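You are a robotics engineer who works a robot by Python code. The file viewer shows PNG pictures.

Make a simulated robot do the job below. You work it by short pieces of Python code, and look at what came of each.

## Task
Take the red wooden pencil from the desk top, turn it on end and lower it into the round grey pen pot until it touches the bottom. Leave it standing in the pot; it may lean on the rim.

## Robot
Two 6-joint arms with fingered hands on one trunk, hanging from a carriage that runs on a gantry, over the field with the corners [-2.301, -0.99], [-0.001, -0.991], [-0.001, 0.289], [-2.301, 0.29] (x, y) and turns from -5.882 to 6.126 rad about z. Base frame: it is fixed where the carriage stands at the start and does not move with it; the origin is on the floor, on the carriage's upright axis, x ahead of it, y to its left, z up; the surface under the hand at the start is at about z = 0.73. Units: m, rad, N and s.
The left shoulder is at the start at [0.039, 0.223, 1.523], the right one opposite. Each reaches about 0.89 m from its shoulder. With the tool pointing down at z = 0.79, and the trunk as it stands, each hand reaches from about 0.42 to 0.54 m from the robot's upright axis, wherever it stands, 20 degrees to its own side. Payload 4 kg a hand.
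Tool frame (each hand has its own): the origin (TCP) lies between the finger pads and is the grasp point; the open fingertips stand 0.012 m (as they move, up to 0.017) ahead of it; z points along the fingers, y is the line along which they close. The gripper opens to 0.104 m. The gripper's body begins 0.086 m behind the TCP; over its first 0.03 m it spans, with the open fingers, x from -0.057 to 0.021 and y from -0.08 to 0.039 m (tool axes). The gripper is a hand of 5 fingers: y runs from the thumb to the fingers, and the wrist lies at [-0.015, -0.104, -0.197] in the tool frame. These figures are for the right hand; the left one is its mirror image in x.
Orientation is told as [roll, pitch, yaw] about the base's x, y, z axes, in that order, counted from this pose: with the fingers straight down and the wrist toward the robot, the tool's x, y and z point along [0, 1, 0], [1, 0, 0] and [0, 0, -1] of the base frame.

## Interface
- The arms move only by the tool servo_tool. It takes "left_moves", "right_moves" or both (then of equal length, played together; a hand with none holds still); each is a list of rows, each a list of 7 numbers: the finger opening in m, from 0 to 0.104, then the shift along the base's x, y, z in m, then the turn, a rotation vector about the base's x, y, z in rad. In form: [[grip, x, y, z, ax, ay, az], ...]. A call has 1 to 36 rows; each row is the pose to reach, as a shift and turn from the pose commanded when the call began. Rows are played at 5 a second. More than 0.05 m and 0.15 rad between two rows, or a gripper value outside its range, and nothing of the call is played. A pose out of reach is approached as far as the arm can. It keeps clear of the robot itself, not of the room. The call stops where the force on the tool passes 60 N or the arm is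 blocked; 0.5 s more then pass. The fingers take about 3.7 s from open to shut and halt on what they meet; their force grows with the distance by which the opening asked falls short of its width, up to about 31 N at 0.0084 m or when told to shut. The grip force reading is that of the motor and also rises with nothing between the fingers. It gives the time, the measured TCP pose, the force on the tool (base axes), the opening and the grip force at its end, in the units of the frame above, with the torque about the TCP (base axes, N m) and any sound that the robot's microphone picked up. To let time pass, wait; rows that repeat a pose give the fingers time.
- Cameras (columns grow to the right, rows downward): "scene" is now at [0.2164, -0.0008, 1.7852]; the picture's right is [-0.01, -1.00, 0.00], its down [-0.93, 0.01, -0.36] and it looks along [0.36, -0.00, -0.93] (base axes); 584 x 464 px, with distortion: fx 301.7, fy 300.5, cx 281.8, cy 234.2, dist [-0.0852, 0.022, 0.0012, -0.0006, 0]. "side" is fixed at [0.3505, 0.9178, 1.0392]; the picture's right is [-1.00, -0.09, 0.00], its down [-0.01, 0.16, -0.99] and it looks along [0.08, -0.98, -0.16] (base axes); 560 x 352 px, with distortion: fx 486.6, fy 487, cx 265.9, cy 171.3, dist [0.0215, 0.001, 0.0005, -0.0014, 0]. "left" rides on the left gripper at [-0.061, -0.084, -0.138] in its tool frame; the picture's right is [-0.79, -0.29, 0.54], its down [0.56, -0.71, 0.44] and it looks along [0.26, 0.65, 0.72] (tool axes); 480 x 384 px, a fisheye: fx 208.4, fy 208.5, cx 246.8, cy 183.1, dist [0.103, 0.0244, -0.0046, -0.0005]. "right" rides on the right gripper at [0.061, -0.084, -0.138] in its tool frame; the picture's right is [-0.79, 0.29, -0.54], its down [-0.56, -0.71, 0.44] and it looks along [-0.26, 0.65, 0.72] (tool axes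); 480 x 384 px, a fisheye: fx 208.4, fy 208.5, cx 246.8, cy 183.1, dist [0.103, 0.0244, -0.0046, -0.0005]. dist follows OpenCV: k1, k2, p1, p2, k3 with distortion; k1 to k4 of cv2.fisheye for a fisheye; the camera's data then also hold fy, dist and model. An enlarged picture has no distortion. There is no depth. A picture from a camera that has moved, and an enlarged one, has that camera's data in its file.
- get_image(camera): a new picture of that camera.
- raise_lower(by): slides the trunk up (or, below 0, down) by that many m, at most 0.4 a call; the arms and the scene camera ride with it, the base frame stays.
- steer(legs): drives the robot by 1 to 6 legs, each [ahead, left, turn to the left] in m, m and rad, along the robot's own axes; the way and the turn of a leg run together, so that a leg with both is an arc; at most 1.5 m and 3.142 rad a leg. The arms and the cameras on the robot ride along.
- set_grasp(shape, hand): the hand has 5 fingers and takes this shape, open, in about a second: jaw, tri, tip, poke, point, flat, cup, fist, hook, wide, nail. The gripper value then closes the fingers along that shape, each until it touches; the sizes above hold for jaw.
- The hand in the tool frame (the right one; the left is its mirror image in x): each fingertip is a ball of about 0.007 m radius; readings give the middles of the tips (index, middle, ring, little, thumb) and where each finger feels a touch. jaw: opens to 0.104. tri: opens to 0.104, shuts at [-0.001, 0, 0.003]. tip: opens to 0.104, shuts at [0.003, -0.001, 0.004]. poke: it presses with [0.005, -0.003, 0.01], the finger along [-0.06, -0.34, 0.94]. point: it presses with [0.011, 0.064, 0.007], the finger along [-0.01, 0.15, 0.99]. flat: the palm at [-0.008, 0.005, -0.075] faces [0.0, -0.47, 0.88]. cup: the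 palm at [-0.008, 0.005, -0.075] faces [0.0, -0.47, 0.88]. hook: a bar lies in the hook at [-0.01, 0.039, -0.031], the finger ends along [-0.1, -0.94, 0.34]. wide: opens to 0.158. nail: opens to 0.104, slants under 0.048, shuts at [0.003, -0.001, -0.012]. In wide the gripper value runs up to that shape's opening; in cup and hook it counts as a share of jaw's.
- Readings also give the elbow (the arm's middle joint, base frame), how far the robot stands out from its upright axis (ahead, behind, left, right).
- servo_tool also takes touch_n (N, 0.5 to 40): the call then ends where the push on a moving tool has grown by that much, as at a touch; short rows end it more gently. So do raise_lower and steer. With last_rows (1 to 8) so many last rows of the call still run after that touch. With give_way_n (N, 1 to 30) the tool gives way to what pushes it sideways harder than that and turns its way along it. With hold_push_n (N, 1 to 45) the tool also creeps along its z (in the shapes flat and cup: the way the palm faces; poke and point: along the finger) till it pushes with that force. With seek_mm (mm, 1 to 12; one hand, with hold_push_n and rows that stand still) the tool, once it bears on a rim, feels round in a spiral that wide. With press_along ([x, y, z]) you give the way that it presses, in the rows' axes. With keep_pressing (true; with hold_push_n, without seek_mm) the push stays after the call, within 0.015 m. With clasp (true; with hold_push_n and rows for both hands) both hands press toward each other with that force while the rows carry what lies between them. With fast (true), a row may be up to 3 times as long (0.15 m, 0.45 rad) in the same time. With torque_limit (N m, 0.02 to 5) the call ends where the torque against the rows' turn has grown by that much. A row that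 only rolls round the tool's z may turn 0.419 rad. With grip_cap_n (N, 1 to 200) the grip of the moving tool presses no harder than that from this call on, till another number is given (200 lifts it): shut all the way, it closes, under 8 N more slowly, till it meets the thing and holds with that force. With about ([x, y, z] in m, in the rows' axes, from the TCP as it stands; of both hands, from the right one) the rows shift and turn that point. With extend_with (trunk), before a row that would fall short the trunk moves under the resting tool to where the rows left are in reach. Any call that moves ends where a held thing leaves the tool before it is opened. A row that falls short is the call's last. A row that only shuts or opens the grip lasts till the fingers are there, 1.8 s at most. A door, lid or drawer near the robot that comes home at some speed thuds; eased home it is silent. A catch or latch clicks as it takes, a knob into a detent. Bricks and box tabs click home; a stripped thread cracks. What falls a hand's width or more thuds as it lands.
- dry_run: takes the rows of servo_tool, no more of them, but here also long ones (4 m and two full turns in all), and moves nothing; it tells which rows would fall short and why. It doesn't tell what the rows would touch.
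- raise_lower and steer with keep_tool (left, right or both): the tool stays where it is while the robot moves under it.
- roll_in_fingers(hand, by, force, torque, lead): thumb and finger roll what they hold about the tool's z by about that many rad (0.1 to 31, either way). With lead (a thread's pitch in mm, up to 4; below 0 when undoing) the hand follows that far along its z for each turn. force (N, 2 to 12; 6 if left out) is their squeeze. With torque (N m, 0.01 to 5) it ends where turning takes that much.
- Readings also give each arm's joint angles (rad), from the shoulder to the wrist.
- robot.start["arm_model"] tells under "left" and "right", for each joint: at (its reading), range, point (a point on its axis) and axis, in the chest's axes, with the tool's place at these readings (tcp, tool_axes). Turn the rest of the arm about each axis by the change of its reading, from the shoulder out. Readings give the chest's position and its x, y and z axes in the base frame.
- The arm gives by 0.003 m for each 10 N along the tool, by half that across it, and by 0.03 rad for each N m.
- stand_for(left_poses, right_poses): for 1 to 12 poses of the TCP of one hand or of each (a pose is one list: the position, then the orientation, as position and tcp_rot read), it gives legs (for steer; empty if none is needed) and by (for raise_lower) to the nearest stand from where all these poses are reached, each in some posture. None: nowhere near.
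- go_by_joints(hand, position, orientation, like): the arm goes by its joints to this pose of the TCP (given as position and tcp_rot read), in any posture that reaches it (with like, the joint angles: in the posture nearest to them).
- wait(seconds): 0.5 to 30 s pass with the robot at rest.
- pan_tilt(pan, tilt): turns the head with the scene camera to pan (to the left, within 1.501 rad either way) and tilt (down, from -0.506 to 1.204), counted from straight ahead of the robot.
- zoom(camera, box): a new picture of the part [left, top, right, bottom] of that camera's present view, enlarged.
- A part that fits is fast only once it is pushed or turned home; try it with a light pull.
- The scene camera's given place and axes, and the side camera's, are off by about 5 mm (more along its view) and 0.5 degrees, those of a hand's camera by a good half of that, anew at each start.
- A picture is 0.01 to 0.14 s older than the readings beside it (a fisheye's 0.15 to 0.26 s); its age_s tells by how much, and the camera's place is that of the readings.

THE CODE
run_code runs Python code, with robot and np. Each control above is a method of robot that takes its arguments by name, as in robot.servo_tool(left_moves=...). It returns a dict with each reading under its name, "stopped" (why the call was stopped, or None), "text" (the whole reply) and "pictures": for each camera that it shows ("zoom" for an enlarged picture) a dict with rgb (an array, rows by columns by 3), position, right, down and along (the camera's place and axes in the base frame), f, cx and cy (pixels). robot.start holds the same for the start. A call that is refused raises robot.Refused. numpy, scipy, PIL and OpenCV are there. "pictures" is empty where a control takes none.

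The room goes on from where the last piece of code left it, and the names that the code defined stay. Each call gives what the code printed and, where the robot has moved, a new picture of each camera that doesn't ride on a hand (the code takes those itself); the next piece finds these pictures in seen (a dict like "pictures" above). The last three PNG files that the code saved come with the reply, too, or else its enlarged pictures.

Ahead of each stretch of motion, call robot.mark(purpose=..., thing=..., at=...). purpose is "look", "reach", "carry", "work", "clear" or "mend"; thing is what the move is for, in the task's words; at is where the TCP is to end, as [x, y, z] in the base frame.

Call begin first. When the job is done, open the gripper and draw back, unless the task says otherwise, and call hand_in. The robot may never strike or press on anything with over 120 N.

Request:
begin()

```text
The code runs in /workdir/runs/start0.
clock: 0.0
left_position: [0.3781, 0.4154, 0.9061]
left_tcp_rot: [0.0, 0.002, 0.001]
left_ft_force: [-0.9, 0.5, -0.1]
left_moment: [0.02, 0.0, 0.0]
left_gripper_width: 0.1035
left_gripper_force: 0.1
left_shape: jaw
left_fingertips: [[-0.0114, 0.0581, 0.0033], [0.0098, 0.0592, 0.004], [0.0315, 0.059, 0.0005], [0.0552, 0.0547, -0.0176], [-0.0002, -0.0587, 0.0025]]
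left_joint angles: [-0.276, 0.401, 0.0, 1.583, 0.394, -0.661, 0.01]
left_elbow: [-0.0186, 0.3585, 1.2099]
right_position: [0.5117, -0.3546, 1.0017]
right_tcp_rot: [0.0, -0.001, -0.001]
right_ft_force: [0.4, 0.3, 0.5]
right_moment: [-0.02, 0.0, 0.0]
right_gripper_width: 0.1036
right_gripper_force: 0.1
right_shape: jaw
right_fingertips: [[0.0113, 0.0581, 0.0029], [-0.0106, 0.059, 0.0038], [-0.0307, 0.0586, -0.0001], [-0.0553, 0.0547, -0.0175], [0.0004, -0.0588, 0.0022]]
right_joint angles: [0.079, 0.237, 0.0, 1.613, 0.232, -1.044, 0.01]
right_elbow: [0.0941, -0.3046, 1.1915]
trunk travel left (down, up): [-0.696, 0.104]
robot x, y, heading: [-0.0019, -0.0023, 0.005]
stands out: [0.587, 0.094, 0.478, 0.418]
chest position: [-0.0001, -0.0003, 1.5239]
chest axes: [[1.0, 0.0, 0.0], [0.0, 1.0, 0.0], [0.0, 0.0, 1.0]]
head pan, tilt: [-0.012, 1.201]
at 0 s; pictures: scene, side
```

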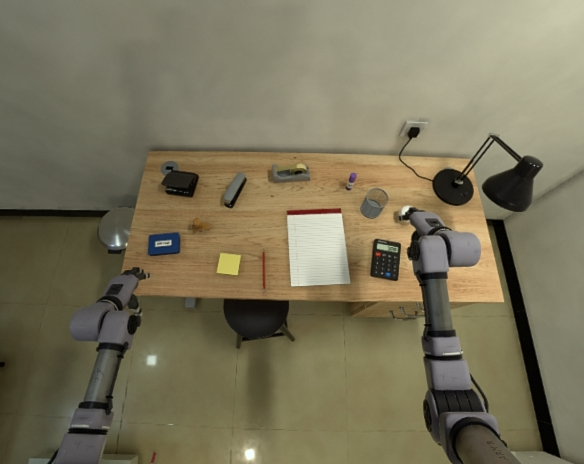

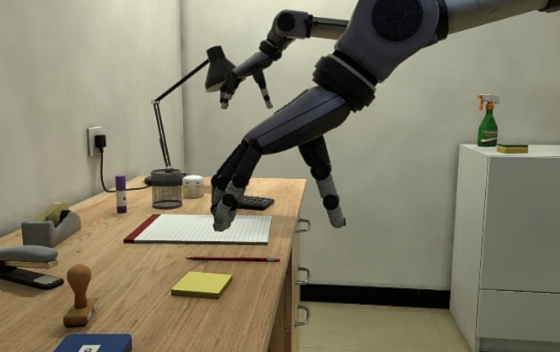

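```python
print(robot.start.keys())
for k,v in robot.start['pictures'].items():
    print(k,{a:b for a,b in v.items() if a!='rgb'})
print(robot.start['arm_model'])
z1=robot.zoom(camera='scene',box=[230,240,300,300])
z2=robot.zoom(camera='scene',box=[335,165,425,235])
z3=robot.zoom(camera='side',box=[175,225,295,300])
for z in (z1,z2,z3): print(z['text'], {a:b for a,b in z['pictures']['zoom'].items() if a!='rgb'}, z['pictures']['zoom']['rgb'].shape)
```

```text
dict_keys(['stopped', 'text', 'clock', 'left_position', 'left_tcp_rot', 'left_ft_force', 'left_moment', 'left_gripper_width', 'left_gripper_force', 'left_shape', 'left_fingertips', 'left_joint angles', 'left_elbow', 'right_position', 'right_tcp_rot', 'right_ft_force', 'right_moment', 'right_gripper_width', 'right_gripper_force', 'right_shape', 'right_fingertips', 'right_joint angles', 'right_elbow', 'trunk travel left (down, up)', 'robot x, y, heading', 'stands out', 'chest position', 'chest axes', 'head pan, tilt', 'pictures', 'arm_model'])
scene {'position': array([ 2.1640e-01, -8.0000e-04,  1.7852e+00]), 'right': array([-0.0128, -0.9999,  0.    ]), 'down': array([-0.932 ,  0.0119, -0.3624]), 'along': array([ 0.3623, -0.0046, -0.932 ]), 'f': 301.7, 'cx': 281.8, 'cy': 234.2, 'fy': 300.5, 'dist': array([-0.0852,  0.022 ,  0.0012, -0.0006,  0.    ]), 'model': 'radial', 'age_s': 0.033}
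right {'position': array([ 0.4271, -0.2938,  1.1408]), 'right': array([ 0.2897, -0.7886,  0.5424]), 'down': array([-0.7054, -0.5589, -0.4359]), 'along': array([ 0.6468, -0.2564, -0.7183]), 'f': 208.4, 'cx': 246.8, 'cy': 183.1, 'fy': 208.5, 'dist': array([ 0.103 ,  0.0244, -0.0046, -0.0005]), 'model': 'fisheye', 'age_s': 0.251}
left {'position': array([0.2935, 0.3561, 1.0448]), 'right': array([-0.2869, -0.7894, -0.5427]), 'down': array([-0.7068,  0.5568, -0.4363]), 'along': array([ 0.6467,  0.2584, -0.7176]), 'f': 208.4, 'cx': 246.8, 'cy': 183.1, 'fy': 208.5, 'dist': array([ 0.103 ,  0.0244, -0.0046, -0.0005]), 'model': 'fisheye', 'age_s': 0.195}
side {'position': array([0.3505, 0.9178, 1.0392]), 'right': array([-0.9963, -0.086 ,  0.    ]), 'down': array([-0.0142,  0.1641, -0.9863]), 'along': array([ 0.0848, -0.9827, -0.1647]), 'f': 486.6, 'cx': 265.9, 'cy': 171.3, 'fy': 487.0, 'dist': array([ 0.0215,  0.001 ,  0.0005, -0.0014,  0.    ]), 'model': 'radial', 'age_s': 0.072}
{'left': {'at': [-0.27524, 0.40177, 0.0, 1.58371, 0.39392, -0.66165, 0.00977], 'range': [[-1.15192, 2.96706], [-0.40143, 2.56563], [0.0, 0.0], [0.03491, 2.51327], [-2.86234, 2.86234], [-2.00713, 2.00713], [-3.00197, 3.00197]], 'point': [[0.04, 0.1524, 0.0], [0.04, 0.223, 0.0], [0.0142, 0.2634, -0.0914], [-0.0169, 0.3576, -0.313], [0.0713, 0.3689, -0.3657], [0.2745, 0.4304, -0.4199], [0.3076, 0.4305, -0.4639]], 'axis': [[0.0, -1.0, 0.0], [0.9624, 0.0, -0.2717], [0.0, 0.0, 0.0], [-0.1063, -0.9204, -0.3764], [-0.9655, 0.005, 0.2603], [-0.0069, -1.0, -0.0063], [-0.6019, -0.0008, 0.7986]], 'slides': [False, False, False, False, False, False, False], 'tcp': [0.379, 0.4156, -0.6172], 'tool_axes': [[-0.0009, 1.0, 0.0004], [1.0, 0.0009, 0.0001], [0.0001, 0.0004, -1.0]]}, 'right': {'at': [0.07819, 0.23754, 0.0, 1.61199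, 0.23161, -1.04353, 0.011], 'range': [[-1.15192, 2.96706], [-0.40143, 2.56563], [0.0, 0.0], [0.03491, 2.51327], [-2.86234, 2.86234], [-2.00713, 2.00713], [-3.00197, 3.00197]], 'point': [[0.04, -0.1523, 0.0], [0.04, -0.223, 0.0], [0.0478, -0.2473, -0.1], [0.0963, -0.304, -0.3311], [0.198, -0.3101, -0.3486], [0.4071, -0.3707, -0.3234], [0.4402, -0.3707, -0.3673]], 'axis': [[0.0, -1.0, 0.0], [-0.9969, 0.0, -0.0781], [0.0, 0.0, 0.0], [-0.0184, -0.9719, 0.2346], [0.993, 0.0097, 0.118], [0.0089, -0.9999, 0.0069], [0.6017, -0.0001, -0.7987]], 'slides': [False, False, False, False, False, False, False], 'tcp': [0.5115, -0.3557, -0.5207], 'tool_axes': [[-0.0001, 1.0, -0.0002], [1.0, 0.0001, -0.0002], [-0.0002, -0.0002, -1.0]]}}
7.63 times; it has an f, cx and cy of its own {'position': array([ 2.1640e-01, -8.0000e-04,  1.7852e+00]), 'right': array([-0.0128, -0.9999,  0.    ]), 'down': array([-0.932 ,  0.0119, -0.3624]), 'along': array([ 0.3623, -0.0046, -0.932 ]), 'f': 2302.9, 'cx': 421.1, 'cy': -44.8, 'age_s': 0.033} (462, 584, 3)
6.25 times; it has an f, cx and cy of its own {'position': array([ 2.1640e-01, -8.0000e-04,  1.7852e+00]), 'right': array([-0.0128, -0.9999,  0.    ]), 'down': array([-0.932 ,  0.0119, -0.3624]), 'along': array([ 0.3623, -0.0046, -0.932 ]), 'f': 1885.3, 'cx': -333.3, 'cy': 451.2, 'age_s': 0.033} (462, 584, 3)
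4.67 times; it has an f, cx and cy of its own {'position': array([0.3505, 0.9178, 1.0392]), 'right': array([-0.9963, -0.086 ,  0.    ]), 'down': array([-0.0142,  0.1641, -0.9863]), 'along': array([ 0.0848, -0.9827, -0.1647]), 'f': 2272.9, 'cx': 423.8, 'cy': -250.0, 'age_s': 0.072} (350, 560, 3)
at 0 s; pictures: 002_zoom.png, 003_zoom.png, 004_zoom.png
```

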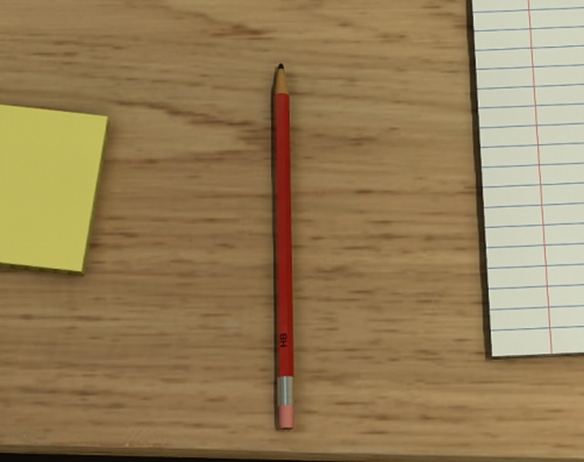

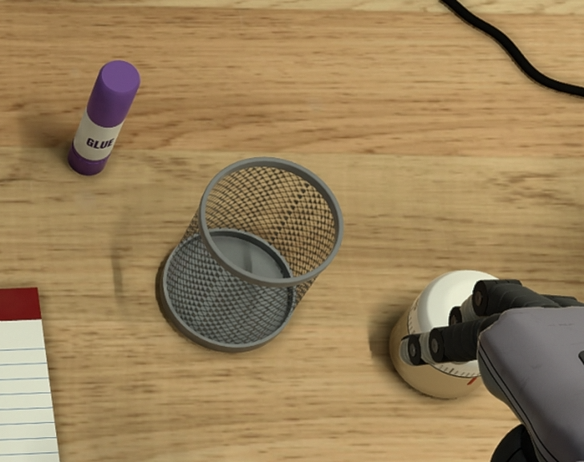

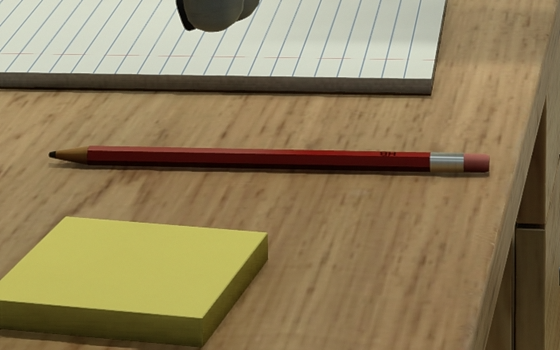

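```python
import cv2
from PIL import Image
def ray(c,u,v):
    if 'dist' in c:
        K=np.array([[c['f'],0,c['cx']],[0,c['fy'],c['cy']],[0,0,1.]])
        p=np.array([[[u,v]]],float)
        if c['model']=='fisheye': q=cv2.fisheye.undistortPoints(p,K,np.array(c['dist']))[0,0]
        else: q=cv2.undistortPoints(p,K,np.array(c['dist']))[0,0]
    else: q=[(u-c['cx'])/c['f'],(v-c['cy'])/c['f']]
    d=q[0]*np.array(c['right'])+q[1]*np.array(c['down'])+np.array(c['along'])
    return np.array(c['position']),d/np.linalg.norm(d)
def tri(*rs):
    A=np.zeros((3,3));b=np.zeros(3)
    for o,d in rs:
        M=np.eye(3)-np.outer(d,d);A+=M;b+=M@o
    p=np.linalg.solve(A,b)
    return p,[float(np.linalg.norm(np.cross(p-o,d))) for o,d in rs]
def onz(r,z):
    o,d=r;return o+d*(z-o[2])/d[2]
def proj(c,p):
    q=np.array(p,float)-c['position']
    q=np.array([q@c['right'],q@c['down'],q@c['along']])
    if 'dist' in c:
        K=np.array([[c['f'],0,c['cx']],[0,c['fy'],c['cy']],[0,0,1.]])
        if c['model']=='fisheye': return cv2.fisheye.projectPoints(q.reshape(1,1,3),np.zeros(3),np.zeros(3),K,np.array(c['dist']))[0][0,0]
        return cv2.projectPoints(q.reshape(1,1,3),np.zeros(3),np.zeros(3),K,np.array(c['dist']))[0][0,0]
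    return np.array([c['cx']+c['f']*q[0]/q[2],c['cy']+c['f']*q[1]/q[2]])
np.set_printoptions(precision=4,suppress=True)
Z1,Z2,Z3=[z['pictures']['zoom'] for z in (z1,z2,z3)]
print('tip',tri(ray(Z1,281,64),ray(Z3,49,155)))
print('eraser',tri(ray(Z1,286,429),ray(Z3,490,163)))
print('ferrule',tri(ray(Z1,285,377),ray(Z3,430,161.5)))
print('cone',tri(ray(Z1,281.5,94),ray(Z3,88,155)))
print('postit',tri(ray(Z1,107,116),ray(Z3,66,217)),tri(ray(Z1,83,271),ray(Z3,268,232)))
print('pad',tri(ray(Z1,491,356),ray(Z3,432,79)))
z4=robot.zoom(camera='side',box=[130,155,220,220]);Z4=z4['pictures']['zoom']
print({a:b for a,b in Z4.items() if a!='rgb'})
Image.fromarray(Z4['rgb']).save('a.png')
Image.fromarray(robot.start['pictures']['right']['rgb']).save('b.png')
Image.fromarray(robot.start['pictures']['left']['rgb']).save('c.png')
```

```text
tip (array([0.5733, 0.0627, 0.7288]), [0.001713098785267999, 0.0017130987852680586])
eraser (array([0.3972, 0.0585, 0.7297]), [0.0011586935828050676, 0.0011586935828050778])
ferrule (array([0.421 , 0.0591, 0.7298]), [0.0011893578605942131, 0.00118935786059418])
cone (array([0.5577, 0.0622, 0.7292]), [0.0014939397879534762, 0.0014939397879535619])
postit (array([0.5461, 0.1449, 0.7352]), [0.0017029242552126969, 0.0017029242552128957]) (array([0.4708, 0.1532, 0.7354]), [0.0015716400096606764, 0.0015716400096606698])
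pad (array([ 0.4283, -0.0355,  0.7335]), [0.0008424842391154049, 0.0008424842391154387])
{'position': array([0.3505, 0.9178, 1.0392]), 'right': array([-0.9963, -0.086 ,  0.    ]), 'down': array([-0.0142,  0.1641, -0.9863]), 'along': array([ 0.0848, -0.9827, -0.1647]), 'f': 2624.8, 'cx': 769.2, 'cy': 87.5, 'age_s': 0.072}
at 0 s; pictures: a.png, b.png, c.png
```

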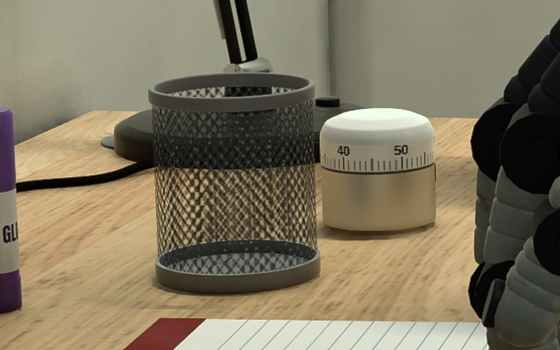

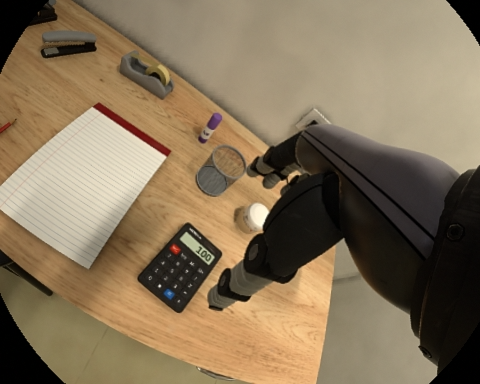

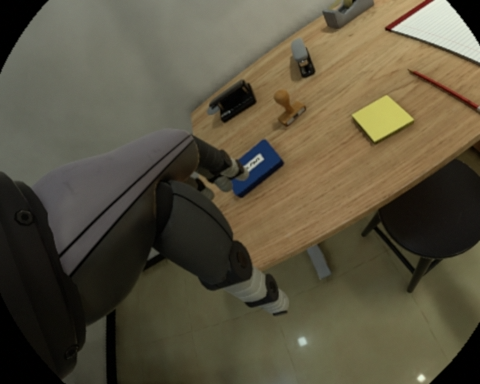

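```python
from scipy.spatial.transform import Rotation as Rot, Slerp
from scipy.optimize import least_squares
print('rim',tri(ray(Z2,271,221),ray(Z4,231.5,86)))
print('bot',tri(ray(Z2,230,291),ray(Z4,237.5,272)))
z5=robot.zoom(camera='right',box=[180,130,270,202]);Z5=z5['pictures']['zoom']
z6=robot.zoom(camera='left',box=[390,50,480,122]);Z6=z6['pictures']['zoom']
AM=robot.start['arm_model']
def fk(q,hand='right',pts=False):
    m=AM[hand];R=np.eye(3);t=np.zeros(3);P=[]
    for i in range(7):
        a=np.array(m['axis'][i]);p=np.array(m['point'][i])
        P.append(R@p+t)
        if np.linalg.norm(a)<.5: continue
        Ri=Rot.from_rotvec(a/np.linalg.norm(a)*(q[i]-m['at'][i])).as_matrix()
        t=R@(p-Ri@p)+t;R=R@Ri
    T=R@np.array(m['tcp'])+t;RT=R@np.array(m['tool_axes']).T
    return (T,RT,P) if pts else (T,RT)
R0=np.array([[0,1,0],[1,0,0],[0,0,-1.]]).T
def R_of(rpy): return Rot.from_euler('xyz',rpy).as_matrix()@R0
def rpy_of(R): return Rot.from_matrix(R@R0.T).as_euler('xyz')
idx=[0,1,3,4,5,6]
def ik(p,R,chest,q0,hand='right'):
    rg=np.array(AM[hand]['range'])[idx]
    def f(x):
        q=np.zeros(7);q[idx]=x;T,RT=fk(q,hand)
        return np.r_[T+chest-p,0.3*Rot.from_matrix(RT@R.T).as_rotvec()]
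    s=least_squares(f,np.clip(np.array(q0)[idx],rg[:,0]+1e-4,rg[:,1]-1e-4),bounds=(rg[:,0],rg[:,1]))
    q=np.zeros(7);q[idx]=s.x
    return q,np.linalg.norm(s.fun)
def follow(way,chest,q,n=12,show=True):
    for (pa,Ra),(pb,Rb) in zip(way[:-1],way[1:]):
        sl=Slerp([0,1],Rot.from_matrix([Ra,Rb]));em=0;dm=0
        for s in np.linspace(0,1,n+1):
            q2,e=ik(np.array(pa)*(1-s)+np.array(pb)*s,sl(s).as_matrix(),chest,q);em=max(em,e)
            if s>0: dm=max(dm,abs(q2-q).max())
            q=q2
        P=fk(q,pts=True)[2]
        if show: print(np.round(q,2),'err %.4f maxstep %.2f'%(em,dm),'elbow',np.round(P[3]+chest,2),'wrist',np.round(P[5]+chest,2))
    return q
def Ry(a): return Rot.from_euler('y',a,degrees=True).as_matrix()
def Rz(a): return Rot.from_euler('z',a,degrees=True).as_matrix()
Rg=Rz(91.4)@R0
for low in (0.2,0.25,0.3):
  for yw in (0,-30):
    print(low,yw)
    ch=np.array([0,0,1.5239-low])
    way=[([.5117,-.3546,1.0017],R0),([.535,.062,.78],Rg),([.535,.062,.725],Rg),([.535,.062,.82],Rg),([.77,-.36,1.0],Rz(yw)@Ry(-80)@Rg),([.77,-.36,.87],Rz(yw)@Ry(-80)@Rg)]
    follow(way,ch,np.array(robot.start['right_joint angles']))
```

```text
rim (array([ 0.7301, -0.355 ,  0.8222]), [0.0014895561373889324, 0.0014895561373890517])
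bot (array([ 0.7319, -0.3586,  0.7257]), [0.0008762946277974954, 0.0008762946277973494])
0.2 0
[ 0.66 -0.39  0.    0.7   0.34 -1.28 -1.44] err 0.0000 maxstep 0.32 elbow [ 0.26 -0.09  1.09] wrist [ 0.55 -0.04  0.98]
[ 0.82 -0.36  0.    0.26  0.46 -0.99 -1.58] err 0.0118 maxstep 0.16 elbow [ 0.3  -0.1   1.13] wrist [ 0.54 -0.05  0.93]
[ 0.63 -0.4   0.    0.87  0.33 -1.42 -1.4 ] err 0.0118 maxstep 0.19 elbow [ 0.25 -0.09  1.09] wrist [ 0.56 -0.05  1.01]
[ 0.77  0.4   0.    0.85  1.61 -0.95 -2.84] err 0.0094 maxstep 0.31 elbow [ 0.28 -0.36  1.12] wrist [ 0.58 -0.46  1.05]
[ 0.7   0.35  0.    0.7   1.64 -0.85 -3.  ] err 0.0508 maxstep 0.08 elbow [ 0.27 -0.34  1.1 ] wrist [ 0.55 -0.44  0.97]
0.2 -30
[ 0.66 -0.39  0.    0.7   0.34 -1.28 -1.44] err 0.0000 maxstep 0.32 elbow [ 0.26 -0.09  1.09] wrist [ 0.55 -0.04  0.98]
[ 0.82 -0.36  0.    0.26  0.46 -0.99 -1.58] err 0.0118 maxstep 0.16 elbow [ 0.3  -0.1   1.13] wrist [ 0.54 -0.05  0.93]
[ 0.63 -0.4   0.    0.87  0.33 -1.42 -1.4 ] err 0.0118 maxstep 0.19 elbow [ 0.25 -0.09  1.09] wrist [ 0.56 -0.05  1.01]
[ 0.54  0.16  0.    1.22  0.63 -0.4  -1.97] err 0.0094 maxstep 0.21 elbow [ 0.24 -0.28  1.05] wrist [ 0.55 -0.35  1.05]
[ 0.63  0.21  0.    0.77  1.65 -0.28 -3.  ] err 0.0100 maxstep 0.19 elbow [ 0.26 -0.3   1.07] wrist [ 0.55 -0.35  0.93]
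0.25 0
[ 0.63 -0.4   0.    0.9   0.34 -1.45 -1.39] err 0.0122 maxstep 0.28 elbow [ 0.25 -0.09  1.04] wrist [ 0.56 -0.05  0.97]
[ 0.67 -0.39  0.    0.67  0.35 -1.25 -1.45] err 0.0122 maxstep 0.03 elbow [ 0.26 -0.09  1.04] wrist [ 0.55 -0.04  0.92]
[ 0.64 -0.4   0.    1.02  0.35 -1.57 -1.35] err 0.0224 maxstep 0.06 elbow [ 0.25 -0.09  1.04] wrist [ 0.57 -0.06  1.01]
[ 0.73  0.42  0.    1.05  1.51 -0.95 -2.63] err 0.0224 maxstep 0.26 elbow [ 0.27 -0.36  1.06] wrist [ 0.58 -0.46  1.05]
[ 0.75  0.37  0.    0.69  1.66 -0.9  -3.  ] err 0.0255 maxstep 0.09 elbow [ 0.28 -0.35  1.06] wrist [ 0.56 -0.45  0.94]
0.25 -30
[ 0.63 -0.4   0.    0.9   0.34 -1.45 -1.39] err 0.0122 maxstep 0.28 elbow [ 0.25 -0.09  1.04] wrist [ 0.56 -0.05  0.97]
[ 0.67 -0.39  0.    0.67  0.35 -1.25 -1.45] err 0.0122 maxstep 0.03 elbow [ 0.26 -0.09  1.04] wrist [ 0.55 -0.04  0.92]
[ 0.64 -0.4   0.    1.02  0.35 -1.57 -1.35] err 0.0224 maxstep 0.06 elbow [ 0.25 -0.09  1.04] wrist [ 0.57 -0.06  1.01]
[ 0.56  0.16  0.    1.33  0.5  -0.51 -1.82] err 0.0224 maxstep 0.18 elbow [ 0.25 -0.28  1.  ] wrist [ 0.55 -0.35  1.05]
[ 0.58  0.18  0.    0.98  1.15 -0.27 -2.5 ] err 0.0000 maxstep 0.11 elbow [ 0.25 -0.29  1.01] wrist [ 0.55 -0.35  0.92]
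0.3 0
[ 0.64 -0.4   0.    1.04  0.36 -1.6  -1.33] err 0.0247 maxstep 0.25 elbow [ 0.25 -0.09  0.99] wrist [ 0.57 -0.06  0.97]
[ 0.63 -0.4   0.    0.89  0.33 -1.44 -1.4 ] err 0.0247 maxstep 0.01 elbow [ 0.25 -0.09  0.99] wrist [ 0.56 -0.05  0.92]
[ 0.66 -0.4   0.    1.13  0.38 -1.71 -1.28] err 0.0331 maxstep 0.03 elbow [ 0.26 -0.09  0.99] wrist [ 0.58 -0.07  1.  ]
[ 0.74  0.44  0.    1.18  1.42 -0.97 -2.46] err 0.0331 maxstep 0.24 elbow [ 0.27 -0.37  1.01] wrist [ 0.58 -0.46  1.05]
[ 0.82  0.39  0.    0.66  1.68 -0.96 -3.  ] err 0.0018 maxstep 0.08 elbow [ 0.29 -0.35  1.03] wrist [ 0.58 -0.46  0.92]
0.3 -30
[ 0.64 -0.4   0.    1.04  0.36 -1.6  -1.33] err 0.0247 maxstep 0.25 elbow [ 0.25 -0.09  0.99] wrist [ 0.57 -0.06  0.97]
[ 0.63 -0.4   0.    0.89  0.33 -1.44 -1.4 ] err 0.0247 maxstep 0.01 elbow [ 0.25 -0.09  0.99] wrist [ 0.56 -0.05  0.92]
[ 0.66 -0.4   0.    1.13  0.38 -1.71 -1.28] err 0.0331 maxstep 0.03 elbow [ 0.26 -0.09  0.99] wrist [ 0.58 -0.07  1.  ]
[ 0.6   0.17  0.    1.42  0.43 -0.62 -1.73] err 0.0331 maxstep 0.17 elbow [ 0.26 -0.28  0.96] wrist [ 0.55 -0.35  1.05]
[ 0.55  0.16  0.    1.14  0.76 -0.34 -2.11] err 0.0000 maxstep 0.06 elbow [ 0.24 -0.28  0.95] wrist [ 0.55 -0.35  0.92]
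at 0 s; pictures: 006_zoom.png, 007_zoom.png
```

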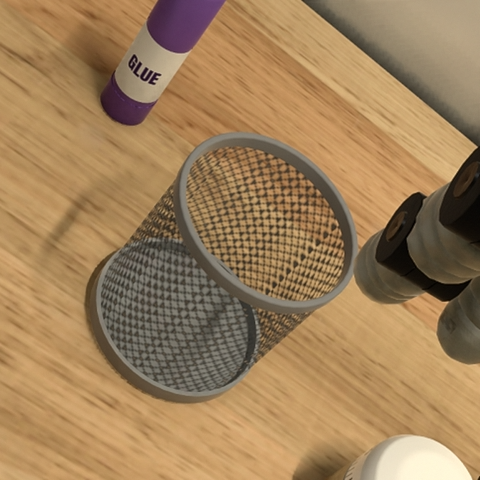

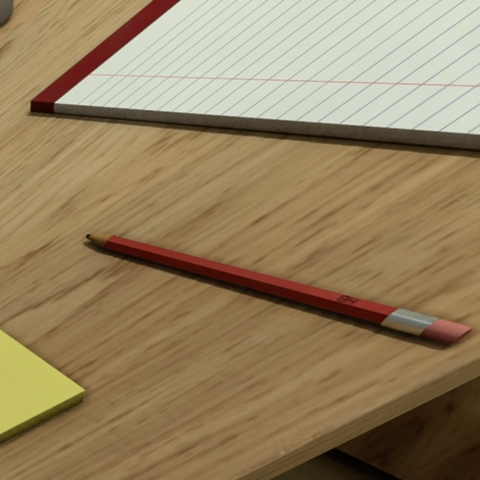

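```python
print('rim',tri(ray(Z2,271,221),ray(Z4,231.5,86),ray(Z5,267,220)))
print('tip',tri(ray(Z1,281,64),ray(Z3,49,155),ray(Z6,85,235.5)))
print('ferrule',tri(ray(Z1,285,377),ray(Z3,430,161.5),ray(Z6,390,317)))
print('cone',tri(ray(Z1,281.5,94),ray(Z3,88,155),ray(Z6,108,242)))
for dy in (0.08,0.12):
 for low in (0.24,0.28):
  for yw in (-20,-30):
    print(dy,low,yw)
    ch=np.array([0,dy,1.5239-low])
    way=[([.5117,-.3546+dy,.9],R0),([.535,.062,.78],Rg),([.535,.062,.725],Rg),([.535,.062,.80],Rg),([.74,-.36,1.0],Rz(yw)@Ry(-85)@Rg),([.74,-.36,.86],Rz(yw)@Ry(-85)@Rg)]
    follow(way,ch,np.array(robot.start['right_joint angles']))
```

```text
rim (array([ 0.7302, -0.3528,  0.8241]), [0.0031115403723217597, 0.001137004591604882, 0.0029166432310915404])
tip (array([0.5743, 0.0634, 0.7303]), [0.003271228636787311, 0.0008123217342567493, 0.0031149028714770213])
ferrule (array([0.4214, 0.0592, 0.7301]), [0.0016761542822416205, 0.0007477738212613206, 0.0010047400506322656])
cone (array([0.5586, 0.0628, 0.7302]), [0.0027644937401703237, 0.0005760974487403567, 0.0025107919174278998])
0.08 0.24 -20
[ 0.54 -0.3   0.    1.09  0.39 -1.57 -1.43] err 0.0000 maxstep 0.16 elbow [ 0.24 -0.04  1.02] wrist [ 0.55 -0.04  0.98]
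[ 0.59 -0.27  0.    0.84  0.43 -1.38 -1.52] err 0.0000 maxstep 0.03 elbow [ 0.25 -0.05  1.03] wrist [ 0.55 -0.04  0.92]
[ 0.54 -0.31  0.    1.16  0.38 -1.63 -1.4 ] err 0.0000 maxstep 0.04 elbow [ 0.23 -0.04  1.02] wrist [ 0.55 -0.04  1.  ]
[ 0.49  0.48  0.    1.31  1.34 -0.54 -2.41] err 0.0000 maxstep 0.28 elbow [ 0.21 -0.3   1.03] wrist [ 0.52 -0.39  1.03]
[ 0.54  0.42  0.    0.91  1.78 -0.54 -3.  ] err 0.0238 maxstep 0.09 elbow [ 0.23 -0.28  1.03] wrist [ 0.51 -0.38  0.92]
0.08 0.24 -30
[ 0.54 -0.3   0.    1.09  0.39 -1.57 -1.43] err 0.0000 maxstep 0.16 elbow [ 0.24 -0.04  1.02] wrist [ 0.55 -0.04  0.98]
[ 0.59 -0.27  0.    0.84  0.43 -1.38 -1.52] err 0.0000 maxstep 0.03 elbow [ 0.25 -0.05  1.03] wrist [ 0.55 -0.04  0.92]
[ 0.54 -0.31  0.    1.16  0.38 -1.63 -1.4 ] err 0.0000 maxstep 0.04 elbow [ 0.23 -0.04  1.02] wrist [ 0.55 -0.04  1.  ]
[ 0.46  0.36  0.    1.36  0.86 -0.41 -2.04] err 0.0000 maxstep 0.19 elbow [ 0.21 -0.27  1.01] wrist [ 0.52 -0.35  1.03]
[ 0.52  0.37  0.    0.94  1.76 -0.33 -3.  ] err 0.0117 maxstep 0.15 elbow [ 0.23 -0.27  1.02] wrist [ 0.52 -0.35  0.91]
0.08 0.28 -20
[ 0.54 -0.32  0.    1.22  0.37 -1.69 -1.38] err 0.0000 maxstep 0.14 elbow [ 0.23 -0.04  0.98] wrist [ 0.55 -0.04  0.98]
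[ 0.55 -0.29  0.    1.03  0.4  -1.52 -1.45] err 0.0000 maxstep 0.02 elbow [ 0.24 -0.04  0.98] wrist [ 0.55 -0.04  0.92]
[ 0.54 -0.33  0.    1.28  0.36 -1.74 -1.35] err 0.0000 maxstep 0.03 elbow [ 0.23 -0.03  0.98] wrist [ 0.55 -0.04  1.  ]
[ 0.51  0.49  0.    1.4   1.21 -0.58 -2.24] err 0.0000 maxstep 0.23 elbow [ 0.21 -0.31  0.99] wrist [ 0.52 -0.39  1.03]
[ 0.55  0.45  0.    0.94  1.81 -0.56 -3.  ] err 0.0037 maxstep 0.09 elbow [ 0.23 -0.29  1.  ] wrist [ 0.52 -0.39  0.9 ]
0.08 0.28 -30
[ 0.54 -0.32  0.    1.22  0.37 -1.69 -1.38] err 0.0000 maxstep 0.14 elbow [ 0.23 -0.04  0.98] wrist [ 0.55 -0.04  0.98]
[ 0.55 -0.29  0.    1.03  0.4  -1.52 -1.45] err 0.0000 maxstep 0.02 elbow [ 0.24 -0.04  0.98] wrist [ 0.55 -0.04  0.92]
[ 0.54 -0.33  0.    1.28  0.36 -1.74 -1.35] err 0.0000 maxstep 0.03 elbow [ 0.23 -0.03  0.98] wrist [ 0.55 -0.04  1.  ]
[ 0.48  0.37  0.    1.44  0.74 -0.48 -1.9 ] err 0.0000 maxstep 0.17 elbow [ 0.22 -0.27  0.97] wrist [ 0.52 -0.35  1.03]
[ 0.49  0.37  0.    1.07  1.56 -0.32 -2.78] err 0.0000 maxstep 0.13 elbow [ 0.22 -0.27  0.98] wrist [ 0.52 -0.35  0.89]
0.12 0.24 -20
[ 0.53 -0.22  0.    1.15  0.45 -1.62 -1.45] err 0.0000 maxstep 0.14 elbow [ 0.24 -0.03  1.01] wrist [ 0.55 -0.04  0.98]
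[ 0.57 -0.2   0.    0.9   0.48 -1.44 -1.54] err 0.0000 maxstep 0.02 elbow [ 0.25 -0.03  1.02] wrist [ 0.55 -0.04  0.92]
[ 0.53 -0.23  0.    1.21  0.45 -1.68 -1.42] err 0.0000 maxstep 0.03 elbow [ 0.23 -0.02  1.01] wrist [ 0.55 -0.04  1.  ]
[ 0.54  0.55  0.    1.19  1.54 -0.58 -2.56] err 0.0000 maxstep 0.33 elbow [ 0.22 -0.28  1.05] wrist [ 0.52 -0.39  1.03]
[ 0.58  0.48  0.    0.85  1.81 -0.58 -3.  ] err 0.0343 maxstep 0.08 elbow [ 0.23 -0.26  1.04] wrist [ 0.51 -0.37  0.93]
0.12 0.24 -30
[ 0.53 -0.22  0.    1.15  0.45 -1.62 -1.45] err 0.0000 maxstep 0.14 elbow [ 0.24 -0.03  1.01] wrist [ 0.55 -0.04  0.98]
[ 0.57 -0.2   0.    0.9   0.48 -1.44 -1.54] err 0.0000 maxstep 0.02 elbow [ 0.25 -0.03  1.02] wrist [ 0.55 -0.04  0.92]
[ 0.53 -0.23  0.    1.21  0.45 -1.68 -1.42] err 0.0000 maxstep 0.03 elbow [ 0.23 -0.02  1.01] wrist [ 0.55 -0.04  1.  ]
[ 0.49  0.45  0.    1.29  1.07 -0.41 -2.18] err 0.0000 maxstep 0.25 elbow [ 0.21 -0.25  1.03] wrist [ 0.52 -0.35  1.03]
[ 0.55  0.43  0.    0.88  1.8  -0.38 -3.  ] err 0.0209 maxstep 0.13 elbow [ 0.23 -0.25  1.03] wrist [ 0.51 -0.34  0.92]
0.12 0.28 -20
[ 0.53 -0.24  0.    1.28  0.44 -1.73 -1.39] err 0.0000 maxstep 0.14 elbow [ 0.23 -0.02  0.97] wrist [ 0.55 -0.04  0.98]
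[ 0.53 -0.22  0.    1.09  0.46 -1.58 -1.47] err 0.0000 maxstep 0.02 elbow [ 0.24 -0.03  0.97] wrist [ 0.55 -0.04  0.92]
[ 0.53 -0.25  0.    1.33  0.44 -1.79 -1.36] err 0.0000 maxstep 0.02 elbow [ 0.24 -0.02  0.97] wrist [ 0.55 -0.04  1.  ]
[ 0.55  0.57  0.    1.3   1.4  -0.6  -2.38] err 0.0000 maxstep 0.28 elbow [ 0.22 -0.29  1.01] wrist [ 0.52 -0.39  1.03]
[ 0.59  0.5   0.    0.87  1.84 -0.6  -3.  ] err 0.0143 maxstep 0.08 elbow [ 0.23 -0.27  1.01] wrist [ 0.52 -0.38  0.91]
0.12 0.28 -30
[ 0.53 -0.24  0.    1.28  0.44 -1.73 -1.39] err 0.0000 maxstep 0.14 elbow [ 0.23 -0.02  0.97] wrist [ 0.55 -0.04  0.98]
[ 0.53 -0.22  0.    1.09  0.46 -1.58 -1.47] err 0.0000 maxstep 0.02 elbow [ 0.24 -0.03  0.97] wrist [ 0.55 -0.04  0.92]
[ 0.53 -0.25  0.    1.33  0.44 -1.79 -1.36] err 0.0000 maxstep 0.02 elbow [ 0.24 -0.02  0.97] wrist [ 0.55 -0.04  1.  ]
[ 0.51  0.46  0.    1.37  0.92 -0.47 -2.01] err 0.0000 maxstep 0.19 elbow [ 0.22 -0.26  0.99] wrist [ 0.52 -0.35  1.03]
[ 0.56  0.45  0.    0.92  1.82 -0.39 -3.  ] err 0.0006 maxstep 0.13 elbow [ 0.23 -0.25  1.  ] wrist [ 0.52 -0.35  0.9 ]
at 0 s; pictures: none, as the robot has not moved
```

```python
for low in (0.3,0.33):
    ch=np.array([0,0,1.5239-low])
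    print(low,'keep L',ik(np.array(robot.start['left_position']),R0,ch,robot.start['left_joint angles'],'left'),'keep R',ik(np.array(robot.start['right_position']),R0,ch,robot.start['right_joint angles']))
    dy=.08
    ch=np.array([0,dy,1.5239-low])
    for yw in (-20,-25,-30):
      for tilt in (-90,-78):
        print(low,yw,tilt)
        way=[([.535,.062,.80],Rg),([.73,-.355,1.0],Rz(yw)@Ry(tilt)@Rg),([.73+(90+tilt)*.0024,-.355-(90+tilt)*.001,.865],Rz(yw)@Ry(tilt)@Rg)]
        follow(way,ch,np.array([ 0.54,-0.33,0,1.28,0.36,-1.74,-1.35]))
poses=[[.535,.062,.725,*rpy_of(Rg)],[.535,.062,.80,*rpy_of(Rg)],[.73,-.355,1.0,*rpy_of(Rz(-25)@Ry(-88)@Rg)],[.74,-.36,.86,*rpy_of(Rz(-25)@Ry(-88)@Rg)]]
print(robot.stand_for(right_poses=[[float(x) for x in p] for p in poses])['text'])
```

```text
0.3 keep L (array([-0.4719,  1.2772,  0.    ,  2.3567,  0.5183, -1.0505,  0.9343]), np.float64(0.036166957054360065)) keep R (array([ 0.4431,  0.4388,  0.    ,  2.1434,  0.4533, -1.8874,  0.2446]), np.float64(5.588499266088973e-09))
0.3 -20 -90
[ 0.46  0.51  0.    1.48  1.24 -0.52 -2.27] err 0.0000 maxstep 0.26 elbow [ 0.2  -0.31  0.97] wrist [ 0.51 -0.39  1.02]
[ 0.47  0.47  0.    1.11  1.84 -0.5  -3.  ] err 0.0061 maxstep 0.08 elbow [ 0.21 -0.3   0.96] wrist [ 0.51 -0.38  0.89]
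0.3 -20 -78
[ 0.52  0.5   0.    1.49  1.02 -0.72 -1.95] err 0.0000 maxstep 0.14 elbow [ 0.22 -0.31  0.98] wrist [ 0.52 -0.39  1.06]
[ 0.64  0.44  0.    0.94  1.51 -0.61 -2.66] err 0.0000 maxstep 0.09 elbow [ 0.25 -0.29  0.99] wrist [ 0.55 -0.4   0.92]
0.3 -25 -90
[ 0.44  0.45  0.    1.51  0.99 -0.47 -2.1 ] err 0.0000 maxstep 0.21 elbow [ 0.2  -0.29  0.96] wrist [ 0.51 -0.37  1.02]
[ 0.45  0.44  0.    1.14  1.8  -0.39 -2.99] err 0.0000 maxstep 0.11 elbow [ 0.2  -0.29  0.96] wrist [ 0.51 -0.37  0.88]
0.3 -25 -78
[ 0.51  0.45  0.    1.52  0.82 -0.68 -1.81] err 0.0000 maxstep 0.15 elbow [ 0.22 -0.29  0.97] wrist [ 0.51 -0.37  1.06]
[ 0.6   0.4   0.    1.02  1.33 -0.5  -2.49] err 0.0000 maxstep 0.09 elbow [ 0.24 -0.28  0.98] wrist [ 0.54 -0.38  0.92]
0.3 -30 -90
[ 0.44  0.38  0.    1.51  0.73 -0.43 -1.92] err 0.0000 maxstep 0.18 elbow [ 0.2  -0.27  0.95] wrist [ 0.51 -0.35  1.02]
[ 0.43  0.39  0.    1.2   1.59 -0.28 -2.82] err 0.0000 maxstep 0.14 elbow [ 0.2  -0.27  0.95] wrist [ 0.51 -0.35  0.88]
0.3 -30 -78
[ 0.5   0.39  0.    1.53  0.63 -0.66 -1.69] err 0.0000 maxstep 0.16 elbow [ 0.22 -0.27  0.96] wrist [ 0.51 -0.35  1.06]
[ 0.57  0.35  0.    1.07  1.12 -0.41 -2.3 ] err 0.0000 maxstep 0.09 elbow [ 0.24 -0.26  0.97] wrist [ 0.54 -0.36  0.92]
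0.33 keep L (array([-0.353 ,  1.2687,  0.    ,  2.4017,  0.6101, -1.1832,  0.8984]), np.float64(0.04555916799842417)) keep R (array([ 0.5213,  0.4453,  0.    ,  2.1515,  0.482 , -1.9687,  0.2591]), np.float64(1.4564114749954904e-08))
0.33 -20 -90
[ 0.48  0.52  0.    1.53  1.15 -0.55 -2.16] err 0.0000 maxstep 0.23 elbow [ 0.2  -0.31  0.94] wrist [ 0.51 -0.39  1.02]
[ 0.46  0.48  0.    1.19  1.74 -0.49 -2.88] err 0.0000 maxstep 0.08 elbow [ 0.2  -0.3   0.93] wrist [ 0.51 -0.39  0.88]
0.33 -20 -78
[ 0.55  0.51  0.    1.53  0.98 -0.77 -1.88] err 0.0000 maxstep 0.14 elbow [ 0.22 -0.31  0.95] wrist [ 0.52 -0.39  1.06]
[ 0.61  0.44  0.    1.07  1.37 -0.61 -2.48] err 0.0000 maxstep 0.07 elbow [ 0.24 -0.29  0.96] wrist [ 0.55 -0.4   0.92]
0.33 -25 -90
[ 0.47  0.45  0.    1.56  0.91 -0.51 -2.  ] err 0.0000 maxstep 0.18 elbow [ 0.21 -0.29  0.93] wrist [ 0.51 -0.37  1.02]
[ 0.43  0.43  0.    1.26  1.54 -0.37 -2.71] err 0.0000 maxstep 0.09 elbow [ 0.2  -0.29  0.92] wrist [ 0.51 -0.37  0.88]
0.33 -25 -78
[ 0.54  0.46  0.    1.56  0.79 -0.74 -1.76] err 0.0000 maxstep 0.15 elbow [ 0.22 -0.3   0.94] wrist [ 0.51 -0.37  1.06]
[ 0.58  0.4   0.    1.13  1.18 -0.52 -2.31] err 0.0000 maxstep 0.07 elbow [ 0.24 -0.28  0.95] wrist [ 0.54 -0.38  0.92]
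0.33 -30 -90
[ 0.47  0.39  0.    1.56  0.66 -0.48 -1.84] err 0.0000 maxstep 0.18 elbow [ 0.21 -0.27  0.92] wrist [ 0.51 -0.35  1.02]
[ 0.41  0.37  0.    1.3   1.26 -0.28 -2.5 ] err 0.0000 maxstep 0.10 elbow [ 0.2  -0.27  0.91] wrist [ 0.51 -0.35  0.88]
0.33 -30 -78
[ 0.53  0.4   0.    1.57  0.6  -0.73 -1.64] err 0.0000 maxstep 0.16 elbow [ 0.23 -0.28  0.94] wrist [ 0.51 -0.35  1.06]
[ 0.56  0.35  0.    1.16  0.96 -0.45 -2.13] err 0.0000 maxstep 0.07 elbow [ 0.24 -0.26  0.94] wrist [ 0.54 -0.36  0.92]
legs: [[0.0, 0.0, 0.262]]
by: -0.4
at 0 s; pictures: scene, side
```

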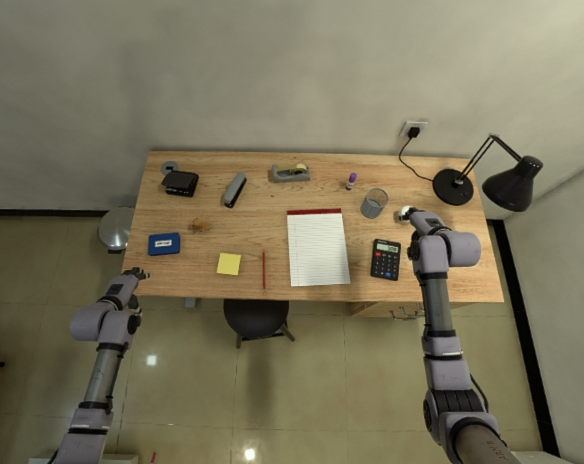

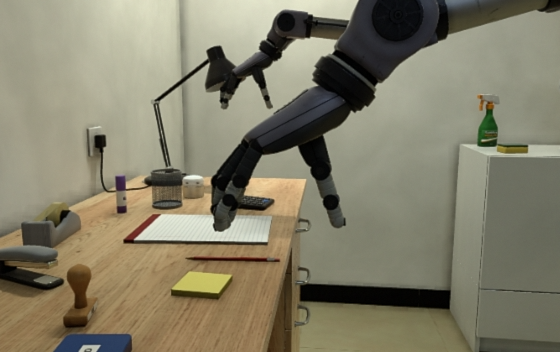

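```python
def follow_h(way,hd,low,q,dy=0):
    H=Rot.from_euler('z',-hd).as_matrix()
    return follow([(H@(np.array(p)-[0,dy,0]),H@R) for p,R in way],np.array([0,0,1.5239-low]),q)
S=robot.start['pictures']['scene']
print('desk front edge',onz(ray(S,140,295),.727),onz(ray(S,200,297),.727),onz(ray(S,400,301),.727))
for hd in (0.27,):
  print('left tcp',Rot.from_euler('z',hd).apply(robot.start['left_position']))
  for low in (0.30,0.34,0.38):
    for yw in (-20,-27):
      for tilt in (-90,-80):
        print(hd,low,yw,tilt)
        way=[([.535,.062,.725],Rg),([.535,.062,.80],Rg),([.73,-.355,1.0],Rz(yw)@Ry(tilt)@Rg),([.73+(90+tilt)*.0024,-.355-(90+tilt)*.001,.865],Rz(yw)@Ry(tilt)@Rg)]
        follow_h(way,hd,low,np.array([ 0.54,-0.33,0,1.28,0.36,-1.74,-1.35]))
```

```text
desk front edge [0.4016 0.5011 0.727 ] [0.3942 0.284  0.727 ] [ 0.3695 -0.4188  0.727 ]
left tcp [0.2536 0.5012 0.9061]
0.27 0.3 -20 -90
[ 0.44 -0.22  0.    1.54  0.41 -1.76 -1.12] err 0.0000 maxstep 0.02 elbow [ 0.21 -0.15  0.93] wrist [ 0.52 -0.19  1.  ]
[ 0.02  0.76  0.    1.71  0.3  -0.15 -1.14] err 0.0000 maxstep 0.21 elbow [ 0.08 -0.46  0.97] wrist [ 0.39 -0.51  1.02]
[ 0.05  0.73  0.    1.5   2.03 -0.07 -2.88] err 0.0035 maxstep 0.43 elbow [ 0.08 -0.45  0.97] wrist [ 0.39 -0.51  0.89]
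0.27 0.3 -20 -80
[ 0.44 -0.22  0.    1.54  0.41 -1.76 -1.12] err 0.0000 maxstep 0.02 elbow [ 0.21 -0.15  0.93] wrist [ 0.52 -0.19  1.  ]
[ 0.04  0.83  0.    1.78  0.5  -0.36 -1.14] err 0.0000 maxstep 0.19 elbow [ 0.08 -0.48  0.99] wrist [ 0.39 -0.51  1.05]
[ 0.14  0.65  0.    1.45  1.14 -0.23 -1.99] err 0.0000 maxstep 0.11 elbow [ 0.11 -0.43  0.96] wrist [ 0.41 -0.53  0.92]
0.27 0.3 -27 -90
[ 0.44 -0.22  0.    1.54  0.41 -1.76 -1.12] err 0.0000 maxstep 0.02 elbow [ 0.21 -0.15  0.93] wrist [ 0.52 -0.19  1.  ]
[ 0.06  0.67  0.    1.66 -0.14 -0.21 -0.79] err 0.0000 maxstep 0.27 elbow [ 0.09 -0.44  0.96] wrist [ 0.39 -0.48  1.02]
[ 0.08  0.49  0.    1.38  0.33  0.07 -1.43] err 0.0116 maxstep 0.21 elbow [ 0.1  -0.38  0.92] wrist [ 0.39 -0.49  0.88]
0.27 0.3 -27 -80
[ 0.44 -0.22  0.    1.54  0.41 -1.76 -1.12] err 0.0000 maxstep 0.02 elbow [ 0.21 -0.15  0.93] wrist [ 0.52 -0.19  1.  ]
[ 0.09  0.73  0.    1.77  0.22 -0.45 -0.96] err 0.0000 maxstep 0.18 elbow [ 0.09 -0.45  0.97] wrist [ 0.4  -0.48  1.05]
[ 0.16  0.53  0.    1.41  0.5  -0.17 -1.46] err 0.0000 maxstep 0.08 elbow [ 0.12 -0.4   0.94] wrist [ 0.42 -0.5   0.92]
0.27 0.34 -20 -90
[ 0.48 -0.24  0.    1.62  0.41 -1.85 -1.07] err 0.0000 maxstep 0.02 elbow [ 0.22 -0.14  0.9 ] wrist [ 0.52 -0.19  1.  ]
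[ 0.03  0.83  0.    1.77  0.25 -0.21 -1.01] err 0.0000 maxstep 0.22 elbow [ 0.08 -0.48  0.95] wrist [ 0.39 -0.51  1.02]
[ 0.02  0.65  0.    1.59  0.92 -0.06 -1.86] err 0.0000 maxstep 0.14 elbow [ 0.08 -0.43  0.91] wrist [ 0.39 -0.51  0.88]
0.27 0.34 -20 -80
[ 0.48 -0.24  0.    1.62  0.41 -1.85 -1.07] err 0.0000 maxstep 0.02 elbow [ 0.22 -0.14  0.9 ] wrist [ 0.52 -0.19  1.  ]
[ 0.06  0.91  0.    1.83  0.49 -0.41 -1.04] err 0.0000 maxstep 0.20 elbow [ 0.08 -0.49  0.98] wrist [ 0.39 -0.51  1.05]
[ 0.13  0.68  0.    1.54  0.9  -0.26 -1.71] err 0.0000 maxstep 0.08 elbow [ 0.1  -0.44  0.92] wrist [ 0.41 -0.53  0.92]
0.27 0.34 -27 -90
[ 0.48 -0.24  0.    1.62  0.41 -1.85 -1.07] err 0.0000 maxstep 0.02 elbow [ 0.22 -0.14  0.9 ] wrist [ 0.52 -0.19  1.  ]
[ 0.08  0.73  0.    1.75 -0.03 -0.32 -0.83] err 0.0000 maxstep 0.22 elbow [ 0.09 -0.45  0.93] wrist [ 0.39 -0.48  1.02]
[ 0.08  0.54  0.    1.43 -0.03  0.   -1.02] err 0.0117 maxstep 0.13 elbow [ 0.09 -0.4   0.89] wrist [ 0.4  -0.49  0.89]
0.27 0.34 -27 -80
[ 0.48 -0.24  0.    1.62  0.41 -1.85 -1.07] err 0.0000 maxstep 0.02 elbow [ 0.22 -0.14  0.9 ] wrist [ 0.52 -0.19  1.  ]
[ 0.11  0.79  0.    1.84  0.26 -0.53 -0.93] err 0.0000 maxstep 0.18 elbow [ 0.1  -0.47  0.95] wrist [ 0.4  -0.48  1.05]
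[ 0.15  0.58  0.    1.5   0.38 -0.25 -1.29] err 0.0000 maxstep 0.05 elbow [ 0.11 -0.41  0.9 ] wrist [ 0.42 -0.5   0.92]
0.27 0.38 -20 -90
[ 0.52 -0.25  0.    1.68  0.42 -1.95 -1.01] err 0.0000 maxstep 0.02 elbow [ 0.23 -0.14  0.87] wrist [ 0.52 -0.19  1.  ]
[ 0.05  0.91  0.    1.82  0.25 -0.28 -0.92] err 0.0000 maxstep 0.23 elbow [ 0.08 -0.49  0.93] wrist [ 0.39 -0.51  1.02]
[ 0.02  0.68  0.    1.63  0.53 -0.08 -1.45] err 0.0000 maxstep 0.08 elbow [ 0.08 -0.44  0.88] wrist [ 0.39 -0.51  0.88]
0.27 0.38 -20 -80
[ 0.52 -0.25  0.    1.68  0.42 -1.95 -1.01] err 0.0000 maxstep 0.02 elbow [ 0.23 -0.14  0.87] wrist [ 0.52 -0.19  1.  ]
[ 0.09  0.99  0.    1.88  0.51 -0.47 -0.97] err 0.0000 maxstep 0.21 elbow [ 0.09 -0.51  0.96] wrist [ 0.39 -0.51  1.05]
[ 0.13  0.73  0.    1.61  0.76 -0.31 -1.51] err 0.0000 maxstep 0.06 elbow [ 0.1  -0.45  0.89] wrist [ 0.41 -0.53  0.92]
0.27 0.38 -27 -90
[ 0.52 -0.25  0.    1.68  0.42 -1.95 -1.01] err 0.0000 maxstep 0.02 elbow [ 0.23 -0.14  0.87] wrist [ 0.52 -0.19  1.  ]
[ 0.11  0.8   0.    1.83  0.05 -0.41 -0.84] err 0.0000 maxstep 0.21 elbow [ 0.1  -0.47  0.91] wrist [ 0.39 -0.48  1.02]
[ 0.07  0.59  0.    1.5  -0.35 -0.06 -0.65] err 0.0058 maxstep 0.22 elbow [ 0.09 -0.41  0.86] wrist [ 0.4  -0.48  0.89]
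0.27 0.38 -27 -80
[ 0.52 -0.25  0.    1.68  0.42 -1.95 -1.01] err 0.0000 maxstep 0.02 elbow [ 0.23 -0.14  0.87] wrist [ 0.52 -0.19  1.  ]
[ 0.16  0.86  0.    1.89  0.31 -0.61 -0.9 ] err 0.0000 maxstep 0.19 elbow [ 0.1  -0.48  0.93] wrist [ 0.4  -0.48  1.05]
[ 0.15  0.63  0.    1.58  0.34 -0.33 -1.19] err 0.0000 maxstep 0.03 elbow [ 0.11 -0.43  0.87] wrist [ 0.42 -0.5   0.92]
at 0 s; pictures: none, as the robot has not moved
```

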